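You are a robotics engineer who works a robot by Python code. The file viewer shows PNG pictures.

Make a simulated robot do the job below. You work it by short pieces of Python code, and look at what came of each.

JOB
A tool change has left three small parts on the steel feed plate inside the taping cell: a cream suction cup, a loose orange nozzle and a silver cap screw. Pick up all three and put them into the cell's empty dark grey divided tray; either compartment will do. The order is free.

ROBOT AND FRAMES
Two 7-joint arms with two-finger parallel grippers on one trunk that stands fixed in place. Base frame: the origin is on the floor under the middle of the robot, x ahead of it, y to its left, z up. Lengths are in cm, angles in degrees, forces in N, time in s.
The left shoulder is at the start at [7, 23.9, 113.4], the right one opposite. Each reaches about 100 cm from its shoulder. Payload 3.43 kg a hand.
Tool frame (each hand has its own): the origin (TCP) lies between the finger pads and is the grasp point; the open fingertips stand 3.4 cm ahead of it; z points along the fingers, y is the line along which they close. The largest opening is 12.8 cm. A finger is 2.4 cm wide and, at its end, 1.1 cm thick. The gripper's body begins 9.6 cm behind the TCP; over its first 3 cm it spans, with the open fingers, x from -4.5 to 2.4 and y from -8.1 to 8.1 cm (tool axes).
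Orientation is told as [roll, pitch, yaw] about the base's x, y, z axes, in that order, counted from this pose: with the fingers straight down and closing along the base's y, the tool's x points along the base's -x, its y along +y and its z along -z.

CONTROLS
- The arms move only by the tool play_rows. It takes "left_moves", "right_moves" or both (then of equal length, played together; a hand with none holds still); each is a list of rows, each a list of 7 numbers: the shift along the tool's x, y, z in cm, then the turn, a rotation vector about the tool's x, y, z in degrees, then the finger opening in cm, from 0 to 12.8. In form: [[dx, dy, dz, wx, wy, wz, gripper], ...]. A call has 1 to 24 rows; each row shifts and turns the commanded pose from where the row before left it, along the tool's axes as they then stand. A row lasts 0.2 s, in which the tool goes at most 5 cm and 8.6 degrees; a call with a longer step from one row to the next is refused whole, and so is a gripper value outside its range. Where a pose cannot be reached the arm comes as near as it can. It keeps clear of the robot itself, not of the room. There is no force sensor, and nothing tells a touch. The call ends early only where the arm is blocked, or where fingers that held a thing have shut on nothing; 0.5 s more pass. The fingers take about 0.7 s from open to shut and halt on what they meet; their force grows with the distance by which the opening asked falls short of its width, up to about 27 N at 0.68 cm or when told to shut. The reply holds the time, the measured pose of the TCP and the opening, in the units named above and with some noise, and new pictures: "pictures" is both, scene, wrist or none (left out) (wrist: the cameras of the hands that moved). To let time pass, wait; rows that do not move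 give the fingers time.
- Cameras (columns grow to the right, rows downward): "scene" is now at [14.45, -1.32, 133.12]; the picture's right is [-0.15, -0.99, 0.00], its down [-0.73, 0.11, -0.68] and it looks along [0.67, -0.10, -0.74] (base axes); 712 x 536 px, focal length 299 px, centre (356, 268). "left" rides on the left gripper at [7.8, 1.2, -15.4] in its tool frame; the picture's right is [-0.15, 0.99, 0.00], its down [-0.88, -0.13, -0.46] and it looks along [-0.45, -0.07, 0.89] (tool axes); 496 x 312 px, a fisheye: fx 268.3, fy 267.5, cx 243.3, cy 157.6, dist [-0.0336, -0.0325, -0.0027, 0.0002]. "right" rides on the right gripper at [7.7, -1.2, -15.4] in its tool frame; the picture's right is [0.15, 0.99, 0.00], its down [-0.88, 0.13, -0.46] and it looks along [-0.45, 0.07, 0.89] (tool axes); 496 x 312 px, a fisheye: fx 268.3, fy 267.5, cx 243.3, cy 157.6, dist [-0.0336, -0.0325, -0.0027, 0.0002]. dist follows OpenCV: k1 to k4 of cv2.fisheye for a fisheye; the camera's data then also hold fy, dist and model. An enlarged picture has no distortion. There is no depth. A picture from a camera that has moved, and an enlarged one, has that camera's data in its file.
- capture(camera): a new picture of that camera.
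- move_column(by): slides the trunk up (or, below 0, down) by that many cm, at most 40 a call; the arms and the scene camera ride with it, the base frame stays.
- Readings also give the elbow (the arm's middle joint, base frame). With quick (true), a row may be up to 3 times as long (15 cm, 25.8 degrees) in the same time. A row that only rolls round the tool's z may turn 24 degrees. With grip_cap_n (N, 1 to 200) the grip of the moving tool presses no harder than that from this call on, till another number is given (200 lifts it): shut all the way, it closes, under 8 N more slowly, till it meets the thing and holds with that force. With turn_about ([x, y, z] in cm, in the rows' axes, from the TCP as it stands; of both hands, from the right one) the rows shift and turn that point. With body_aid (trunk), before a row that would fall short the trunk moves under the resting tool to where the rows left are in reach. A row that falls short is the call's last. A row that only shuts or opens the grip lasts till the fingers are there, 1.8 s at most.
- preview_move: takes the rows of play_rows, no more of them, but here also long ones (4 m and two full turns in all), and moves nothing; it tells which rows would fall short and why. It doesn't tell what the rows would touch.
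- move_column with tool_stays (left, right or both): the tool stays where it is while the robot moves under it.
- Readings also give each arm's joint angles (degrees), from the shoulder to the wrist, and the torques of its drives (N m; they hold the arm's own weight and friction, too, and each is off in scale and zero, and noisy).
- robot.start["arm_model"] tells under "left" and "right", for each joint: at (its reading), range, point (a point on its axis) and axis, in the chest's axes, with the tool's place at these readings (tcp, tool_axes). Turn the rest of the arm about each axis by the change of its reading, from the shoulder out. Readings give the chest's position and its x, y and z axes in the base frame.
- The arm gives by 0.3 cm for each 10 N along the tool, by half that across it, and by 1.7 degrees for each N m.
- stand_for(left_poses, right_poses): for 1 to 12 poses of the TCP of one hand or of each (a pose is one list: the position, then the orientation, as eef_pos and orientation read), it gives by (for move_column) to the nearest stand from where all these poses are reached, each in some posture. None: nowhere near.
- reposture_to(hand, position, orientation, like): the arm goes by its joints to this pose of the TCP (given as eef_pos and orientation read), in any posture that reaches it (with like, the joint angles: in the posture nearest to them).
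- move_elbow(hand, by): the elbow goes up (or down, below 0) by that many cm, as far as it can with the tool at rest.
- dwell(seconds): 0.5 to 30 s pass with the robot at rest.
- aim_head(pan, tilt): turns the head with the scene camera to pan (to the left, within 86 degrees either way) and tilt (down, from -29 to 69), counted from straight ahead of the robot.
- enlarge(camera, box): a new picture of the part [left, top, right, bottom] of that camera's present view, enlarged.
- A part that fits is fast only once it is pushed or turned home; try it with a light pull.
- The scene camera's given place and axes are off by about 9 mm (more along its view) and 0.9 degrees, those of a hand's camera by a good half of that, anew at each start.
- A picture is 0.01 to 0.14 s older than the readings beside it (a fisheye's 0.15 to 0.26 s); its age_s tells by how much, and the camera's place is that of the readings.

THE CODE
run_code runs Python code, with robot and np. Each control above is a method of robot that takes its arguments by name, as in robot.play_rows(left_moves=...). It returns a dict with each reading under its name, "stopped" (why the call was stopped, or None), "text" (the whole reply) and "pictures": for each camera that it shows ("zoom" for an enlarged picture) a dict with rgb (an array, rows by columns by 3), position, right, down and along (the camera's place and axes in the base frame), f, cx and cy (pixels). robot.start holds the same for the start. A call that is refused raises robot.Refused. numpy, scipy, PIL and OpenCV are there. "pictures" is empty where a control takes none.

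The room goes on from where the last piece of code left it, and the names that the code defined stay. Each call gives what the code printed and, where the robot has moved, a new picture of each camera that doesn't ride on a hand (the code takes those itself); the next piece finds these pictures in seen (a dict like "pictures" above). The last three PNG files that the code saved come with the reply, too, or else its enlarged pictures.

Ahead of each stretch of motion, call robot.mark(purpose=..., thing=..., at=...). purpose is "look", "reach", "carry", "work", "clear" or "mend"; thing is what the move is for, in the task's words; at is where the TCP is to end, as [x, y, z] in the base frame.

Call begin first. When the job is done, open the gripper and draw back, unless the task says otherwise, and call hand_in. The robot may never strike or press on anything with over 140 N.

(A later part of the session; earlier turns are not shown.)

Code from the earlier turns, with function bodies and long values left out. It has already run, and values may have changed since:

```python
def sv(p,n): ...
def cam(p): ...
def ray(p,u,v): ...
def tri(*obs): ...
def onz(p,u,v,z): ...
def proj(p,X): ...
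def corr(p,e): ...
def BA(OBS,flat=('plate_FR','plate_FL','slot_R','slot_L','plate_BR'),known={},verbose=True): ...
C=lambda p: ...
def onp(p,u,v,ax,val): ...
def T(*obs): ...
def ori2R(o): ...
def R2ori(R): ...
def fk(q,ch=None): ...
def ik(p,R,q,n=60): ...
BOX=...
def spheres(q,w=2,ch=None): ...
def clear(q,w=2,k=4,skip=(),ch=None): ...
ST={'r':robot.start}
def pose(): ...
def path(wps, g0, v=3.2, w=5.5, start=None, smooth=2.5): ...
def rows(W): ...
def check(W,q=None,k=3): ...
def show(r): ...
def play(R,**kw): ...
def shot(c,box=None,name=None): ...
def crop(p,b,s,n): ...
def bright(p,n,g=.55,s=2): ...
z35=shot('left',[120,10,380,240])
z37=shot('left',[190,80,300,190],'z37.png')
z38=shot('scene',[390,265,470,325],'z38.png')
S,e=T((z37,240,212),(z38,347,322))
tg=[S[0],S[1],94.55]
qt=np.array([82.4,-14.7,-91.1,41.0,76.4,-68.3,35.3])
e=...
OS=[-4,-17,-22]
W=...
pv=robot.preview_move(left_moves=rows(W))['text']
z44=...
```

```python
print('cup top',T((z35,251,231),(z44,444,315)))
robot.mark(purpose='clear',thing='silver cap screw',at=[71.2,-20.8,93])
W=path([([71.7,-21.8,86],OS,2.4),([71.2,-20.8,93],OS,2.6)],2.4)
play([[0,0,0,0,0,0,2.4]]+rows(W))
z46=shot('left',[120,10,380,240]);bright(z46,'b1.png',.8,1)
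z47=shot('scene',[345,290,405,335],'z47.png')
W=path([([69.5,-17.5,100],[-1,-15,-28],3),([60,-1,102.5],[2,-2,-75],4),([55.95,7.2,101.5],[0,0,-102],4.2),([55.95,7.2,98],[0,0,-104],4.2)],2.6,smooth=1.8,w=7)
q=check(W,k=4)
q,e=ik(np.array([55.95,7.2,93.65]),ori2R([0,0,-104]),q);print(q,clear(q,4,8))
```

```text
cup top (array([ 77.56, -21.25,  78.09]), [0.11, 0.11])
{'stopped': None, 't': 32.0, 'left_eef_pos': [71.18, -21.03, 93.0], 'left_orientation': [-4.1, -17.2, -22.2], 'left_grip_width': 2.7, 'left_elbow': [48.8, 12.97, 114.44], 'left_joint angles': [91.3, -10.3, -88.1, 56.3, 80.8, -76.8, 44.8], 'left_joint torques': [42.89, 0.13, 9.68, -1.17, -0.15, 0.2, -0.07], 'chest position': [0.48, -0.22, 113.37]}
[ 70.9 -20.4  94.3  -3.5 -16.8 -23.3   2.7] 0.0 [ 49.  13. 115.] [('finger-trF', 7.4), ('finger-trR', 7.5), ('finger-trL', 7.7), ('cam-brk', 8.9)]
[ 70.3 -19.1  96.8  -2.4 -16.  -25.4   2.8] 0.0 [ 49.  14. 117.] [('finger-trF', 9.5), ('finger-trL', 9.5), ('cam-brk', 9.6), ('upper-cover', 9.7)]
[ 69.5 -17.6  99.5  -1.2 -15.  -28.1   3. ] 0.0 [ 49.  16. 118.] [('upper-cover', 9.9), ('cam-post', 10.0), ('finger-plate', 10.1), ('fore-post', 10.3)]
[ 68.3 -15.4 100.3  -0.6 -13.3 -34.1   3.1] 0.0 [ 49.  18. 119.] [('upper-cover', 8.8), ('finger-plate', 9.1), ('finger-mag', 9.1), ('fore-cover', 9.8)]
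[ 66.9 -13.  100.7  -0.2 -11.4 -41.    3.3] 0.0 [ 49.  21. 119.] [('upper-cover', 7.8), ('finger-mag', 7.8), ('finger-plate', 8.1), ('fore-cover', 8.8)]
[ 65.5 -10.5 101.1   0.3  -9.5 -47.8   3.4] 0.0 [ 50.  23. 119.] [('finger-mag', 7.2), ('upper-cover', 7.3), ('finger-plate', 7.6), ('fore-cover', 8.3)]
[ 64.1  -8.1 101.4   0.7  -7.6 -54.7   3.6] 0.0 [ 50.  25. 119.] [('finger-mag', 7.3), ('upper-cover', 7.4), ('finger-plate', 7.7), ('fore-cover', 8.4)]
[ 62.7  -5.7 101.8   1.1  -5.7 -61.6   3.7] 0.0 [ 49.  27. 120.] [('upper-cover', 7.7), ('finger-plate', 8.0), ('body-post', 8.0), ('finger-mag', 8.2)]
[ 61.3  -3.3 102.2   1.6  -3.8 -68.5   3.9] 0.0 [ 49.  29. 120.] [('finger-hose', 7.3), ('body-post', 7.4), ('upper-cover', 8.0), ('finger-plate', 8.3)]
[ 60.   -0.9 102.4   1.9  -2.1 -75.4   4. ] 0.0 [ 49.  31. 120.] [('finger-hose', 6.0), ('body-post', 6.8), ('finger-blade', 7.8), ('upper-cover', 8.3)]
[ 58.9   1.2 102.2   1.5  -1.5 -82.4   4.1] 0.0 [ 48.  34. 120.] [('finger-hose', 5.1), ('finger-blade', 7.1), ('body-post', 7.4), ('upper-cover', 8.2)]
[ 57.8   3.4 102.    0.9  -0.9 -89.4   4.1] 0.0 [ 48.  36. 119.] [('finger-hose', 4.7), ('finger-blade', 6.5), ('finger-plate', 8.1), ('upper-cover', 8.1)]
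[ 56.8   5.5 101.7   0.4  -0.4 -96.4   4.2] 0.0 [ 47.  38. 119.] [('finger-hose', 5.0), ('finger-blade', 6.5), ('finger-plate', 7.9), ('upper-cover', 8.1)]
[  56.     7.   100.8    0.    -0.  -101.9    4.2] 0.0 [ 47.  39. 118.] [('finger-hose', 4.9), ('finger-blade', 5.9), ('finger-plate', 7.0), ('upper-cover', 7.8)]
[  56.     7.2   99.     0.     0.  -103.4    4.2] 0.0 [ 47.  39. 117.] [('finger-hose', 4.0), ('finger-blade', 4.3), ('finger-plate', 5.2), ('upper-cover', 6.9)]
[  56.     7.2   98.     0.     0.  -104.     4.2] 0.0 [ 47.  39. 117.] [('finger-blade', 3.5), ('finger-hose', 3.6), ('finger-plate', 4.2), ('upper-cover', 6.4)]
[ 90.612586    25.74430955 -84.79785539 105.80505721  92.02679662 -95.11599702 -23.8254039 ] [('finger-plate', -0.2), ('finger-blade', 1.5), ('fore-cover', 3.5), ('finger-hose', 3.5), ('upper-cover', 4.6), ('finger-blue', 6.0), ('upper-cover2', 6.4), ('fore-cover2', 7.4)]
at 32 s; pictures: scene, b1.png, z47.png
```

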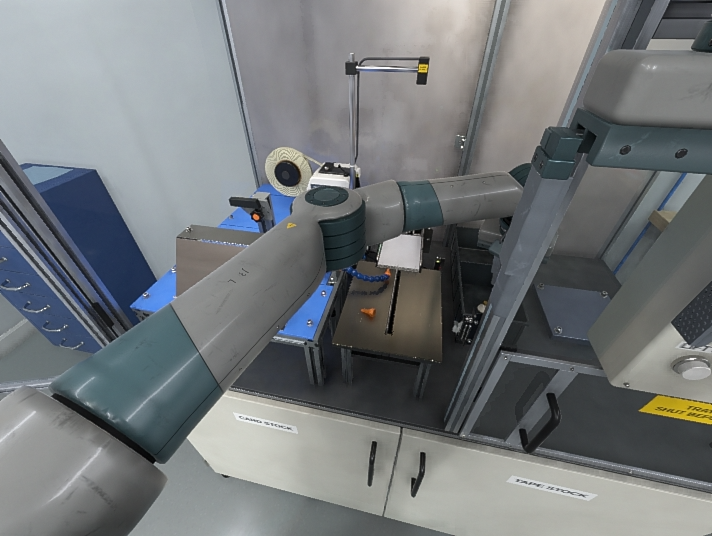

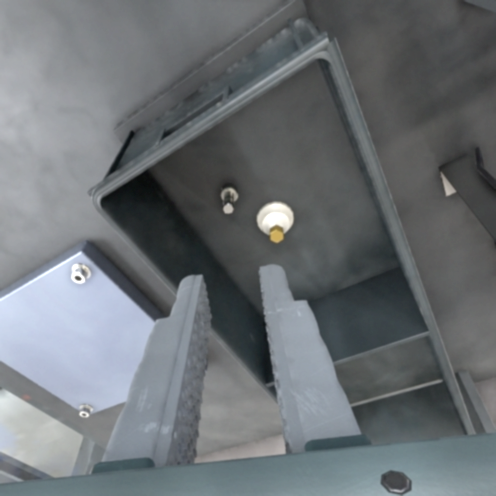

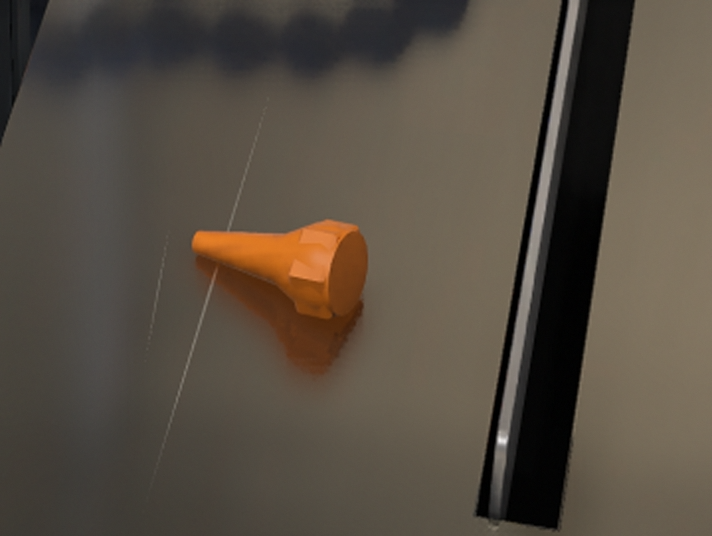

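```python
pv=robot.preview_move(left_moves=rows(W))['text'];print(pv)
if pv.startswith('every'):
    robot.mark(purpose='reach',thing='loose orange nozzle',at=[55.95,7.2,98])
    play(rows(W)); print(clear(np.array(ST['r']['left_joint angles']),4.2,6))
    z48=shot('left',[190,70,310,190],'z48.png')
    z49=shot('scene',[335,275,415,335],'z49.png')
```

```text
every row is in reach
{'stopped': None, 't': 35.7, 'left_eef_pos': [55.78, 7.43, 98.04], 'left_orientation': [0.0, -0.1, -104.1], 'left_grip_width': 4.27, 'left_elbow': [46.63, 39.99, 117.0], 'left_joint angles': [94.3, 26.1, -82.6, 106.0, 96.1, -97.7, -23.3], 'left_joint torques': [37.02, 0.64, 10.54, -1.52, -0.09, 0.08, -0.04], 'chest position': [0.43, 0.03, 113.36]}
[('finger-blade', 3.8), ('finger-hose', 4.1), ('finger-plate', 4.4), ('finger-blue', 6.4), ('upper-cover', 6.7), ('fore-cover', 6.9)]
at 36 s; pictures: scene, z48.png, z49.png
```

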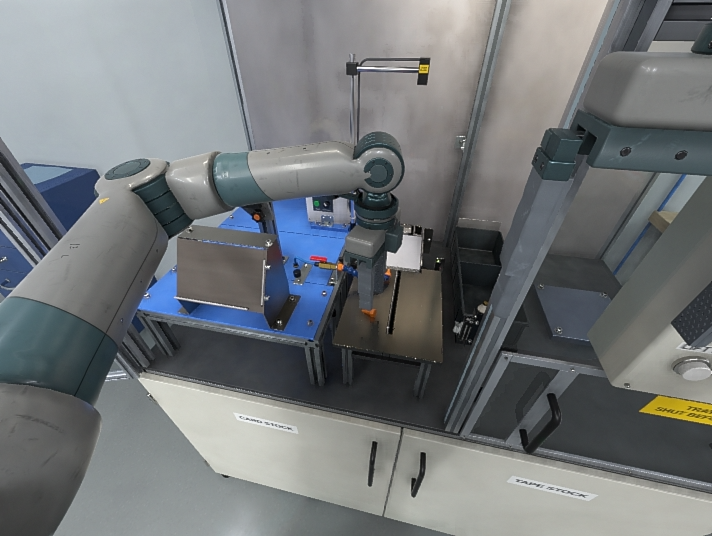

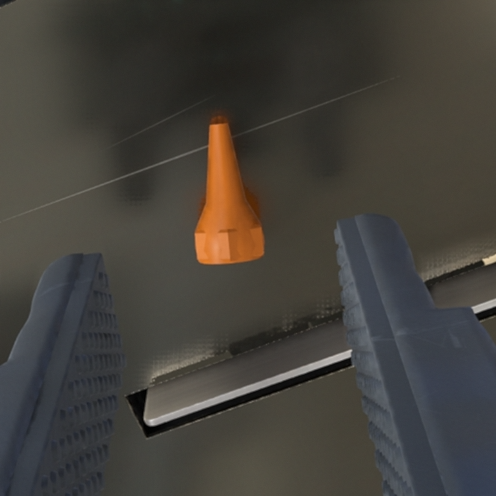

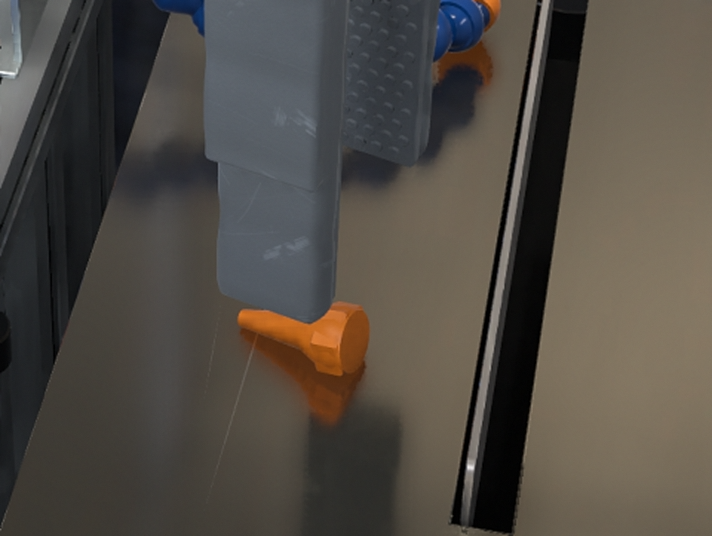

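```python
tip,e=T((z48,218,124),(z49,240,318));hx=onp(z48,229.5,243,2,90.8);print(tip,e,hx,np.degrees(np.arctan2(*(tip-hx)[[1,0]])))
ax=(tip-hx)[:2];ax/=np.linalg.norm(ax)
tg=[float(hx[0]+.1*ax[0]),float(hx[1]+.1*ax[1]),93.65]
robot.mark(purpose='reach',thing='loose orange nozzle',at=tg);print(tg)
W=path([(tg,[0,0,-104],3.8)],4.2,v=2.2)
play(rows(W))
z50=shot('left',[190,90,300,200],'z50.png')
z51=shot('scene',[335,285,415,345],'z51.png')
```

```text
[56.55  9.36 90.35] [0.12, 0.12] [55.84  6.75 90.8 ] 74.782038087786
[55.86624916931233, 6.846493425218574, 93.65]
{'stopped': None, 't': 37.0, 'left_eef_pos': [55.84, 6.82, 93.59], 'left_orientation': [0.0, -0.1, -104.1], 'left_grip_width': 3.96, 'left_elbow': [47.06, 39.4, 114.34], 'left_joint angles': [90.6, 25.6, -84.5, 106.4, 92.0, -95.3, -23.1], 'left_joint torques': [37.19, 0.71, 10.67, -0.97, -0.08, 0.07, 0.0], 'chest position': [0.43, 0.02, 113.36]}
at 37 s; pictures: scene, z50.png, z51.png
```

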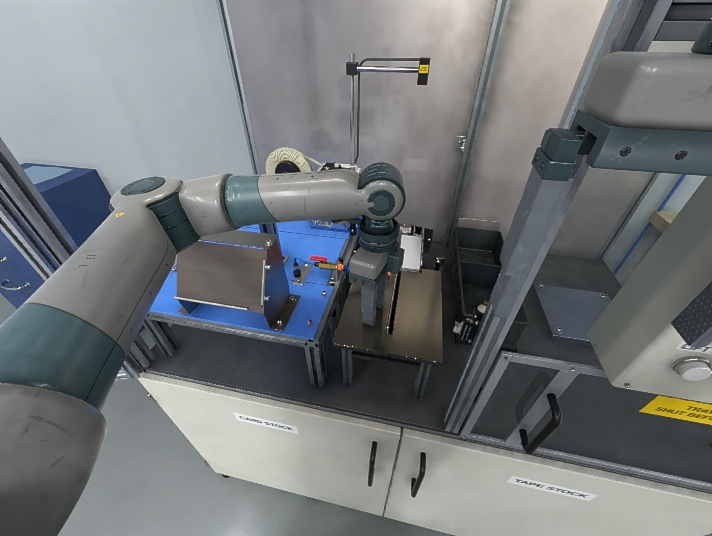

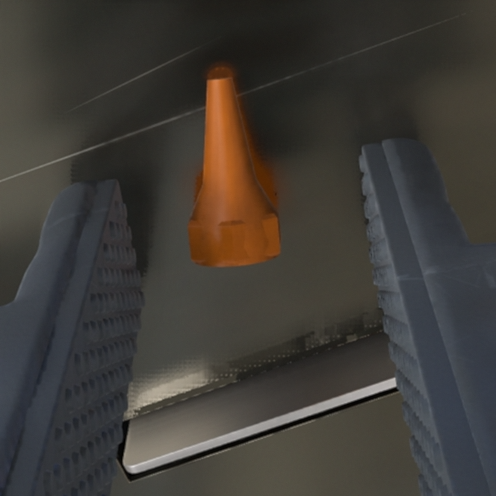

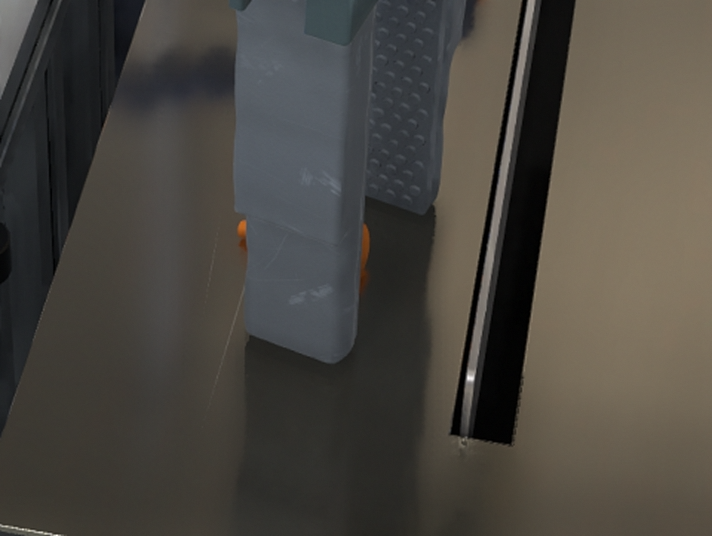

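```python
robot.mark(purpose='reach',thing='loose orange nozzle',at=[55.85,6.8,93.6])
play([[0,0,0,0,0,0,0]],grip_cap_n=12)
z52=shot('left',[190,90,300,200],'z52.png')
sc=onp(z46,228,208,2,78.6);print(sc,onp(z46,277,237,2,78.5))
BOX['screw']=[sc[0]-.7,sc[0]+.7,sc[1]-.7,sc[1]+.7,76,79];BOX['cup']=[76,78.8,-22.6,-19.8,76,78]
ON=[11,-7,-62]
W=path([([55.85,6.8,100],[0,0,-104],0),([62.5,-6,100.5],[5,-3,-85],0),([71.3,-17.6,97],ON,0),([72.4,-18.3,88],ON,0),([72.4,-18.3,80.1],ON,0)],0,v=2.9,smooth=2)
check(W,k=4)
q,e=ik(W[-1,:3],ori2R(ON),qt);print(clear(q,2.8,8))
print(robot.preview_move(left_moves=rows(W))['text'])
```

```text
{'stopped': None, 't': 38.6, 'left_eef_pos': [55.84, 6.77, 93.59], 'left_orientation': [-0.3, 0.0, -104.0], 'left_grip_width': 1.6, 'left_elbow': [47.33, 39.38, 114.13], 'left_joint angles': [90.6, 25.4, -84.5, 106.1, 92.1, -95.4, -23.1], 'left_joint torques': [37.52, 0.68, 10.61, -0.85, 0.3, -0.07, -0.06], 'chest position': [0.41, 0.03, 113.36]}
[ 73.29 -23.04  78.6 ] [ 77.37 -21.13  78.5 ]
[  55.8    6.8   94.9   -0.2    0.  -104.     0. ] 0.0 [ 47.  39. 115.] [('finger-plate', 1.1), ('finger-blade', 1.5), ('fore-cover', 4.3), ('upper-cover', 4.9)]
[  55.8    6.8   97.5   -0.1    0.  -104.     0. ] 0.0 [ 47.  39. 116.] [('finger-blade', 3.1), ('finger-plate', 3.7), ('finger-hose', 5.1), ('upper-cover', 6.0)]
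[  56.2    6.1   99.7    0.2   -0.2 -103.     0. ] 0.0 [ 47.  38. 118.] [('finger-blade', 4.7), ('finger-hose', 5.4), ('finger-plate', 5.9), ('upper-cover', 7.0)]
[ 57.4   3.8 100.1   1.2  -0.7 -99.6   0. ] 0.0 [ 48.  36. 118.] [('finger-hose', 4.6), ('finger-blade', 4.7), ('finger-plate', 6.3), ('upper-cover', 6.9)]
[ 58.7   1.3 100.2   2.2  -1.3 -95.8   0. ] 0.0 [ 49.  34. 118.] [('finger-hose', 4.5), ('finger-blade', 5.1), ('finger-plate', 6.4), ('upper-cover', 6.7)]
[ 60.1  -1.3 100.3   3.2  -1.9 -92.    0. ] 0.0 [ 49.  31. 118.] [('finger-hose', 5.6), ('finger-blade', 6.4), ('finger-plate', 6.5), ('upper-cover', 6.7)]
[ 61.4  -3.9 100.4   4.2  -2.5 -88.2   0. ] 0.0 [ 49.  29. 119.] [('body-post', 6.4), ('finger-plate', 6.5), ('upper-cover', 6.7), ('body-brk', 7.1)]
[ 62.8  -6.3 100.3   5.2  -3.1 -84.2   0. ] 0.0 [ 50.  26. 119.] [('finger-plate', 6.4), ('upper-cover', 6.7), ('body-post', 7.4), ('body-brk', 7.6)]
[ 64.5  -8.6  99.7   6.4  -3.9 -79.8   0. ] 0.0 [ 50.  24. 118.] [('finger-plate', 6.0), ('upper-cover', 6.5), ('finger-mag', 7.2), ('fore-cover', 7.5)]
[ 66.2 -10.9  99.    7.5  -4.7 -75.4   0. ] 0.0 [ 50.  21. 118.] [('finger-plate', 6.3), ('upper-cover', 6.9), ('finger-mag', 6.9), ('fore-cover', 7.9)]
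[ 67.9 -13.1  98.4   8.7  -5.4 -70.9   0. ] 0.0 [ 49.  18. 118.] [('finger-plate', 7.0), ('finger-mag', 7.6), ('upper-cover', 7.9), ('fore-cover', 8.9)]
[ 69.6 -15.3  97.7   9.8  -6.2 -66.5   0. ] 0.0 [ 49.  15. 118.] [('finger-plate', 8.2), ('finger-sens', 9.1), ('finger-mag', 9.1), ('finger-trL', 9.7)]
[ 71.1 -17.2  96.6  10.8  -6.9 -62.8   0. ] 0.0 [ 48.  12. 117.] [('finger-sens', 9.1), ('finger-trL', 9.2), ('finger-trF', 9.2), ('finger-plate', 9.3)]
[ 71.6 -17.8  94.2  11.   -7.  -62.    0. ] 0.0 [ 48.  11. 116.] [('finger-trL', 7.1), ('finger-trF', 7.2), ('finger-sens', 8.6), ('finger-plate', 9.1)]
[ 72.  -18.   91.3  11.   -7.  -62.    0. ] 0.0 [ 48.  10. 114.] [('finger-trL', 4.7), ('finger-trF', 5.2), ('finger-trR', 7.9), ('finger-sens', 8.4)]
[ 72.3 -18.2  88.4  11.   -7.  -62.    0. ] 0.0 [ 48.  10. 112.] [('finger-trL', 2.9), ('finger-trF', 3.9), ('finger-screw', 6.5), ('finger-trR', 6.7)]
[ 72.4 -18.3  85.5  11.   -7.  -62.    0. ] 0.0 [ 47.   9. 111.] [('finger-trL', 2.4), ('finger-trF', 3.4), ('finger-screw', 4.0), ('finger-cup', 4.8)]
[ 72.4 -18.3  82.8  11.   -7.  -62.    0. ] 0.0 [ 47.   9. 109.] [('finger-trL', 2.4), ('finger-screw', 2.4), ('finger-cup', 2.7), ('finger-trF', 2.8)]
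[ 72.4 -18.3  81.   11.   -7.  -62.    0. ] 0.0 [ 47.   9. 108.] [('finger-cup', 1.7), ('finger-screw', 2.2), ('finger-trL', 2.3), ('finger-trF', 2.4)]
[ 72.4 -18.3  80.1  11.   -7.  -62.    0. ] 0.01 [ 47.   9. 107.] [('finger-cup', 1.6), ('finger-trF', 2.2), ('finger-screw', 2.2), ('finger-trL', 2.3)]
[('finger-trF', 1.4), ('finger-cup', 1.5), ('finger-trL', 1.9), ('finger-screw', 2.0), ('cam-plate', 3.2), ('body-trF', 3.6), ('body-trR', 4.8), ('body-sens', 4.8)]
every row is in reach
at 39 s; pictures: scene, z52.png
```

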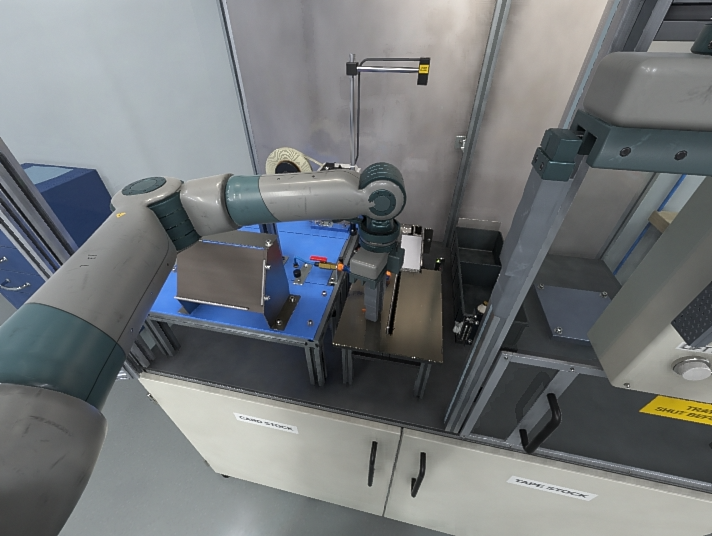

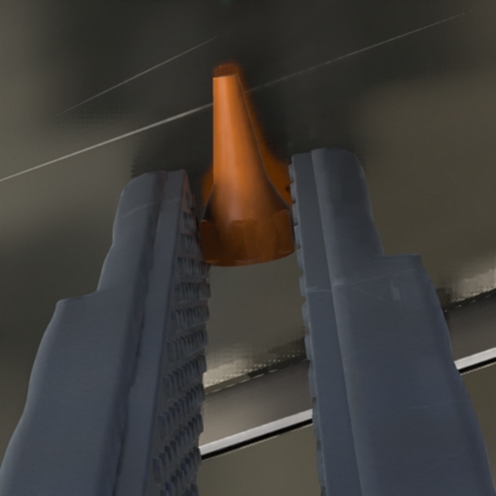

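```python
robot.mark(purpose='carry',thing='loose orange nozzle',at=[72.4,-18.3,80.1])
play(rows(W)); print(clear(np.array(ST['r']['left_joint angles']),2.8,8))
z53=shot('left',[120,10,380,240]);bright(z53,'b1.png',.8,1)
z54=shot('left',[190,90,300,200],'z54.png')
z55=shot('scene',[400,220,540,350],'z55.png')
```

```text
{'stopped': None, 't': 43.2, 'left_eef_pos': [72.56, -18.32, 80.23], 'left_orientation': [11.4, -6.8, -62.1], 'left_grip_width': 1.6, 'left_elbow': [46.97, 9.14, 107.88], 'left_joint angles': [82.3, -15.9, -94.5, 42.7, 75.2, -75.5, -0.2], 'left_joint torques': [42.91, -1.18, 8.02, -0.56, -0.14, 0.17, 0.0], 'chest position': [0.49, -0.17, 113.38]}
[('finger-trF', 1.5), ('finger-cup', 1.6), ('finger-trL', 1.8), ('finger-screw', 2.1), ('cam-plate', 3.5), ('body-trF', 4.0), ('body-sens', 4.9), ('body-trR', 5.1)]
at 43 s; pictures: scene, b1.png, z54.png, z55.png
```

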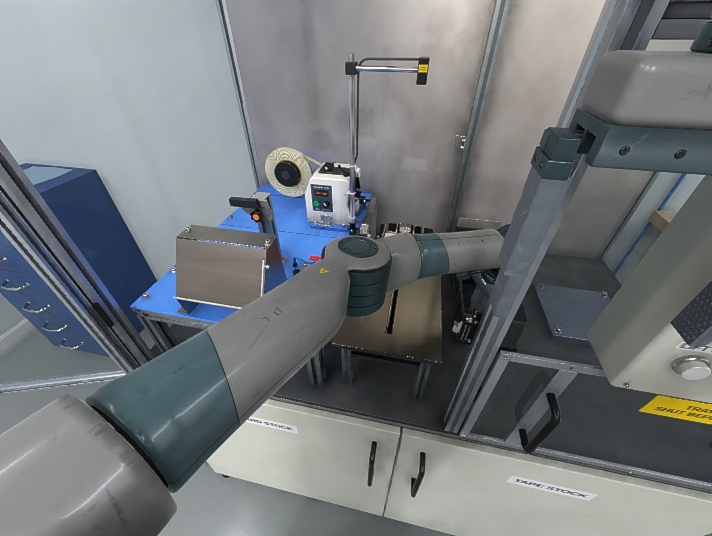

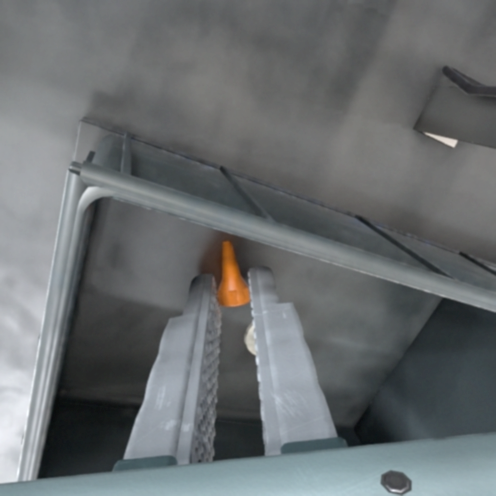

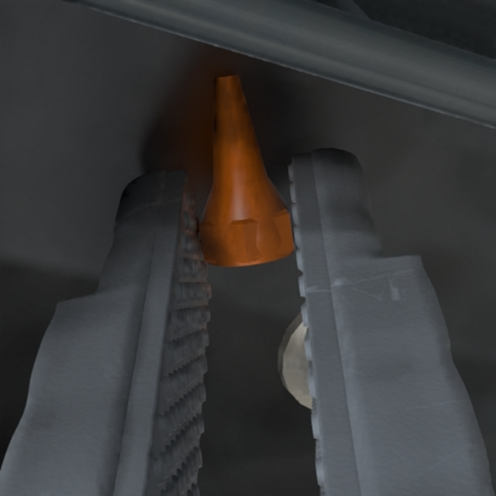

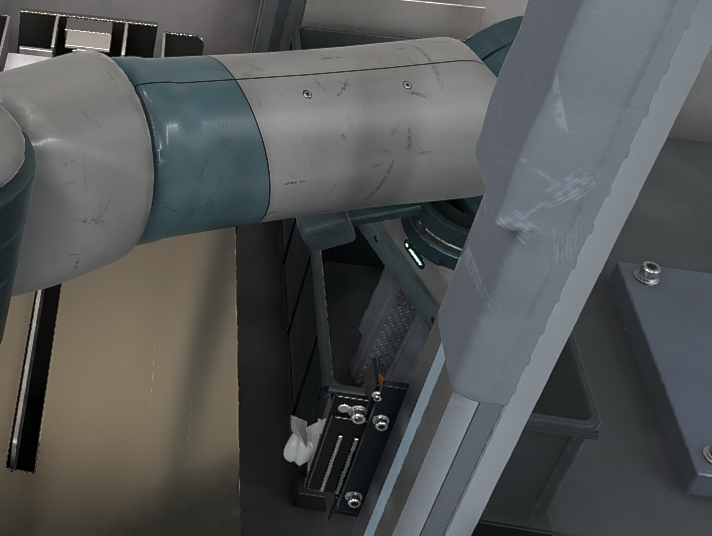

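```python
robot.mark(purpose='clear',thing='loose orange nozzle',at=[71.6,-17.8,94])
W=path([([72.3,-18.3,86],ON,2.9),([71.6,-17.8,94],ON,5)],2.9)
play([[0,0,0,0,0,0,2.9]]+rows(W))
z56=shot('left',[120,10,380,240]);bright(z56,'b1.png',.8,1)
W=path([([69.5,-15.5,101],[9,-6,-56],7),([60,-1,106],[3,-2,-35],11),([43,14,111],[0,0,0],12.8)],5,v=3.5)
check(W,k=4)
print(robot.preview_move(left_moves=rows(W))['text'])
```

```text
{'stopped': None, 't': 45.5, 'left_eef_pos': [71.69, -17.72, 94.04], 'left_orientation': [10.8, -7.2, -61.7], 'left_grip_width': 4.99, 'left_elbow': [48.19, 11.7, 115.43], 'left_joint angles': [92.8, -12.4, -88.3, 51.1, 80.2, -85.6, 2.8], 'left_joint torques': [43.09, 1.16, 8.96, -1.01, -0.25, 0.05, -0.05], 'chest position': [0.4, -0.19, 113.43]}
[ 71.2 -17.3  95.5  10.4  -7.  -60.5   5.4] 0.0 [ 48.  12. 116.] [('finger-sens', 7.1), ('finger-trF', 7.2), ('finger-plate', 8.0), ('finger-trL', 8.2)]
[ 70.3 -16.4  98.3   9.7  -6.5 -58.2   6.2] 0.0 [ 48.  13. 118.] [('finger-sens', 8.1), ('finger-plate', 8.5), ('finger-mag', 8.7), ('finger-trF', 9.8)]
[ 69.1 -14.9 100.9   8.8  -5.9 -55.3   7.1] 0.0 [ 48.  14. 119.] [('finger-mag', 8.3), ('finger-plate', 9.2), ('finger-sens', 9.5), ('fore-post', 10.0)]
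[ 67.4 -12.3 102.1   7.7  -5.1 -51.4   7.9] 0.0 [ 49.  17. 120.] [('finger-mag', 7.1), ('finger-plate', 9.2), ('upper-cover', 10.2), ('fore-post', 10.4)]
[ 65.6  -9.6 103.    6.6  -4.4 -47.4   8.6] 0.0 [ 49.  20. 120.] [('finger-mag', 7.2), ('upper-cover', 9.2), ('wrist-post', 9.4), ('finger-plate', 9.8)]
[ 63.8  -6.8 104.    5.4  -3.6 -43.4   9.4] 0.0 [ 49.  24. 121.] [('wrist-post', 8.1), ('finger-mag', 8.6), ('upper-cover', 8.8), ('finger-hose', 9.2)]
[ 62.   -4.1 104.9   4.3  -2.8 -39.4  10.2] 0.0 [ 49.  27. 121.] [('wrist-post', 7.4), ('finger-hose', 8.1), ('body-post', 8.2), ('finger-brk', 8.4)]
[ 60.1  -1.4 105.9   3.2  -2.1 -35.3  10.8] 0.0 [ 49.  29. 121.] [('finger-brk', 6.7), ('body-post', 7.2), ('wrist-post', 7.3), ('finger-hose', 8.2)]
[ 57.8   1.  106.7   2.6  -1.7 -30.4  11.2] 0.0 [ 48.  32. 122.] [('finger-brk', 5.3), ('body-post', 6.4), ('wrist-post', 7.3), ('finger-post', 7.7)]
[ 55.3   3.2 107.4   2.2  -1.4 -25.2  11.5] 0.0 [ 48.  35. 122.] [('finger-brk', 4.6), ('body-post', 6.1), ('finger-post', 7.1), ('wrist-post', 7.9)]
[ 52.7   5.4 108.1   1.7  -1.1 -20.1  11.8] 0.0 [ 47.  37. 123.] [('finger-brk', 5.4), ('body-post', 6.8), ('finger-post', 7.5), ('wrist-post', 9.3)]
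[ 50.2   7.6 108.9   1.3  -0.9 -14.9  12. ] 0.0 [ 46.  39. 123.] [('finger-brk', 7.1), ('body-post', 8.3), ('finger-post', 8.7), ('finger-cover', 10.2)]
[ 47.7   9.8 109.6   0.8  -0.6  -9.7  12.3] 0.0 [ 45.  42. 124.] [('finger-cover2', 9.2), ('finger-brk', 9.2), ('finger-cover', 9.4), ('body-post', 10.1)]
[ 45.4  11.9 110.3   0.4  -0.3  -4.9  12.6] 0.0 [ 43.  44. 124.] [('finger-cover2', 8.2), ('finger-cover', 10.0), ('finger-brk', 11.2), ('body-post', 12.1)]
[ 43.8  13.3 110.8   0.1  -0.1  -1.6  12.7] 0.0 [ 42.  46. 125.] [('finger-cover2', 8.3), ('finger-cover', 11.1), ('finger-brk', 12.7), ('body-post', 13.6)]
[ 43.   14.  111.   -0.    0.   -0.   12.8] 0.0 [ 42.  46. 125.] [('finger-cover2', 8.6), ('finger-cover', 11.8), ('finger-brk', 13.5), ('finger-post', 14.4)]
every row is in reach
at 46 s; pictures: scene, b1.png
```

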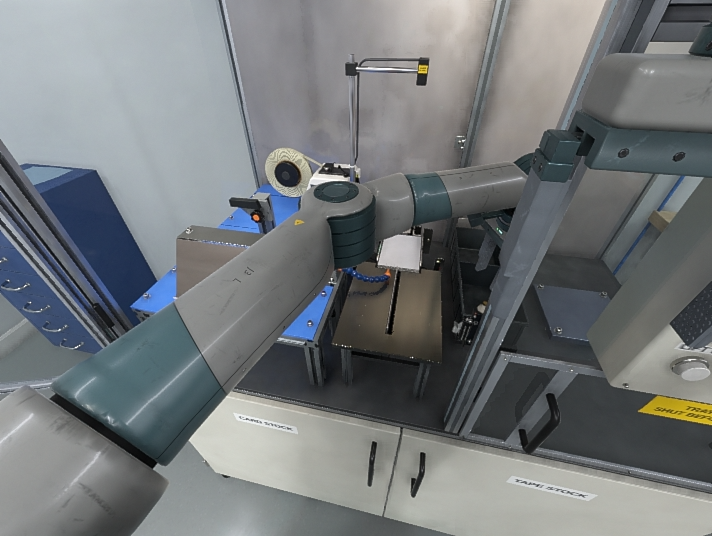

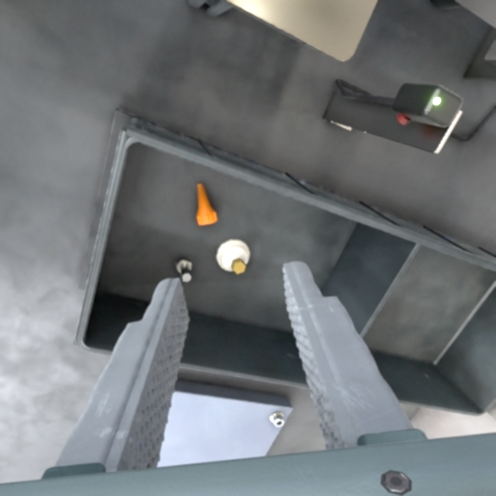

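```python
W=path([([69.5,-15.5,101],[9,-6,-56],6),([60,-1,107],[3,-2,-35],8),([41.3,15.7,111.5],[0,0,0],12.8)],5,v=3.5)
robot.mark(purpose='clear',thing='dark grey divided tray',at=[41.3,15.7,111.5])
play(rows(W))
z57=shot('scene',[300,190,560,420],'z57.png')
```

```text
{'stopped': None, 't': 50.2, 'left_eef_pos': [41.37, 15.77, 111.33], 'left_orientation': [-0.1, -0.1, -0.1], 'left_grip_width': 12.63, 'left_elbow': [38.69, 48.68, 127.74], 'left_joint angles': [113.8, 39.7, -79.0, 126.6, 120.5, -99.0, 91.1], 'left_joint torques': [29.11, -2.05, 9.13, -3.82, 0.18, 0.09, 0.0], 'chest position': [0.34, 0.02, 113.31]}
at 50 s; pictures: scene, z57.png
```

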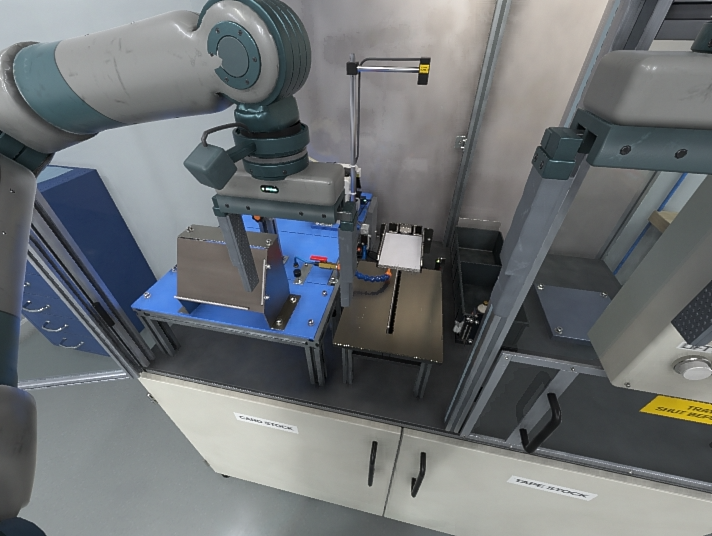

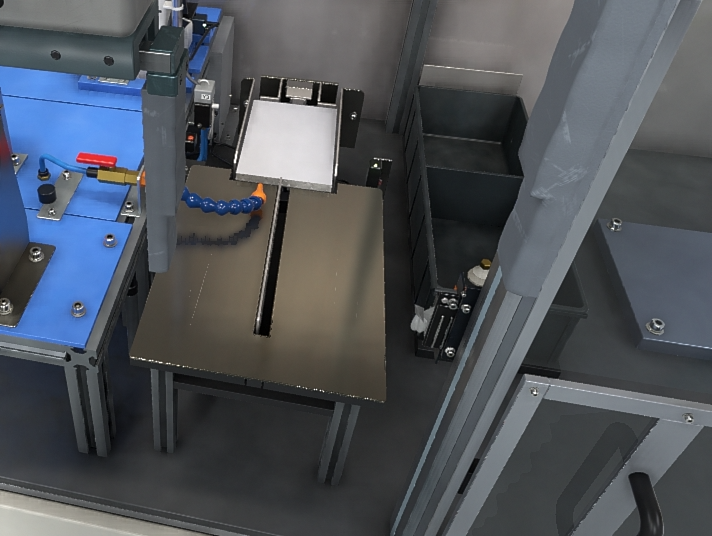

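Request:
hand_in()

```text
Handed in.
```

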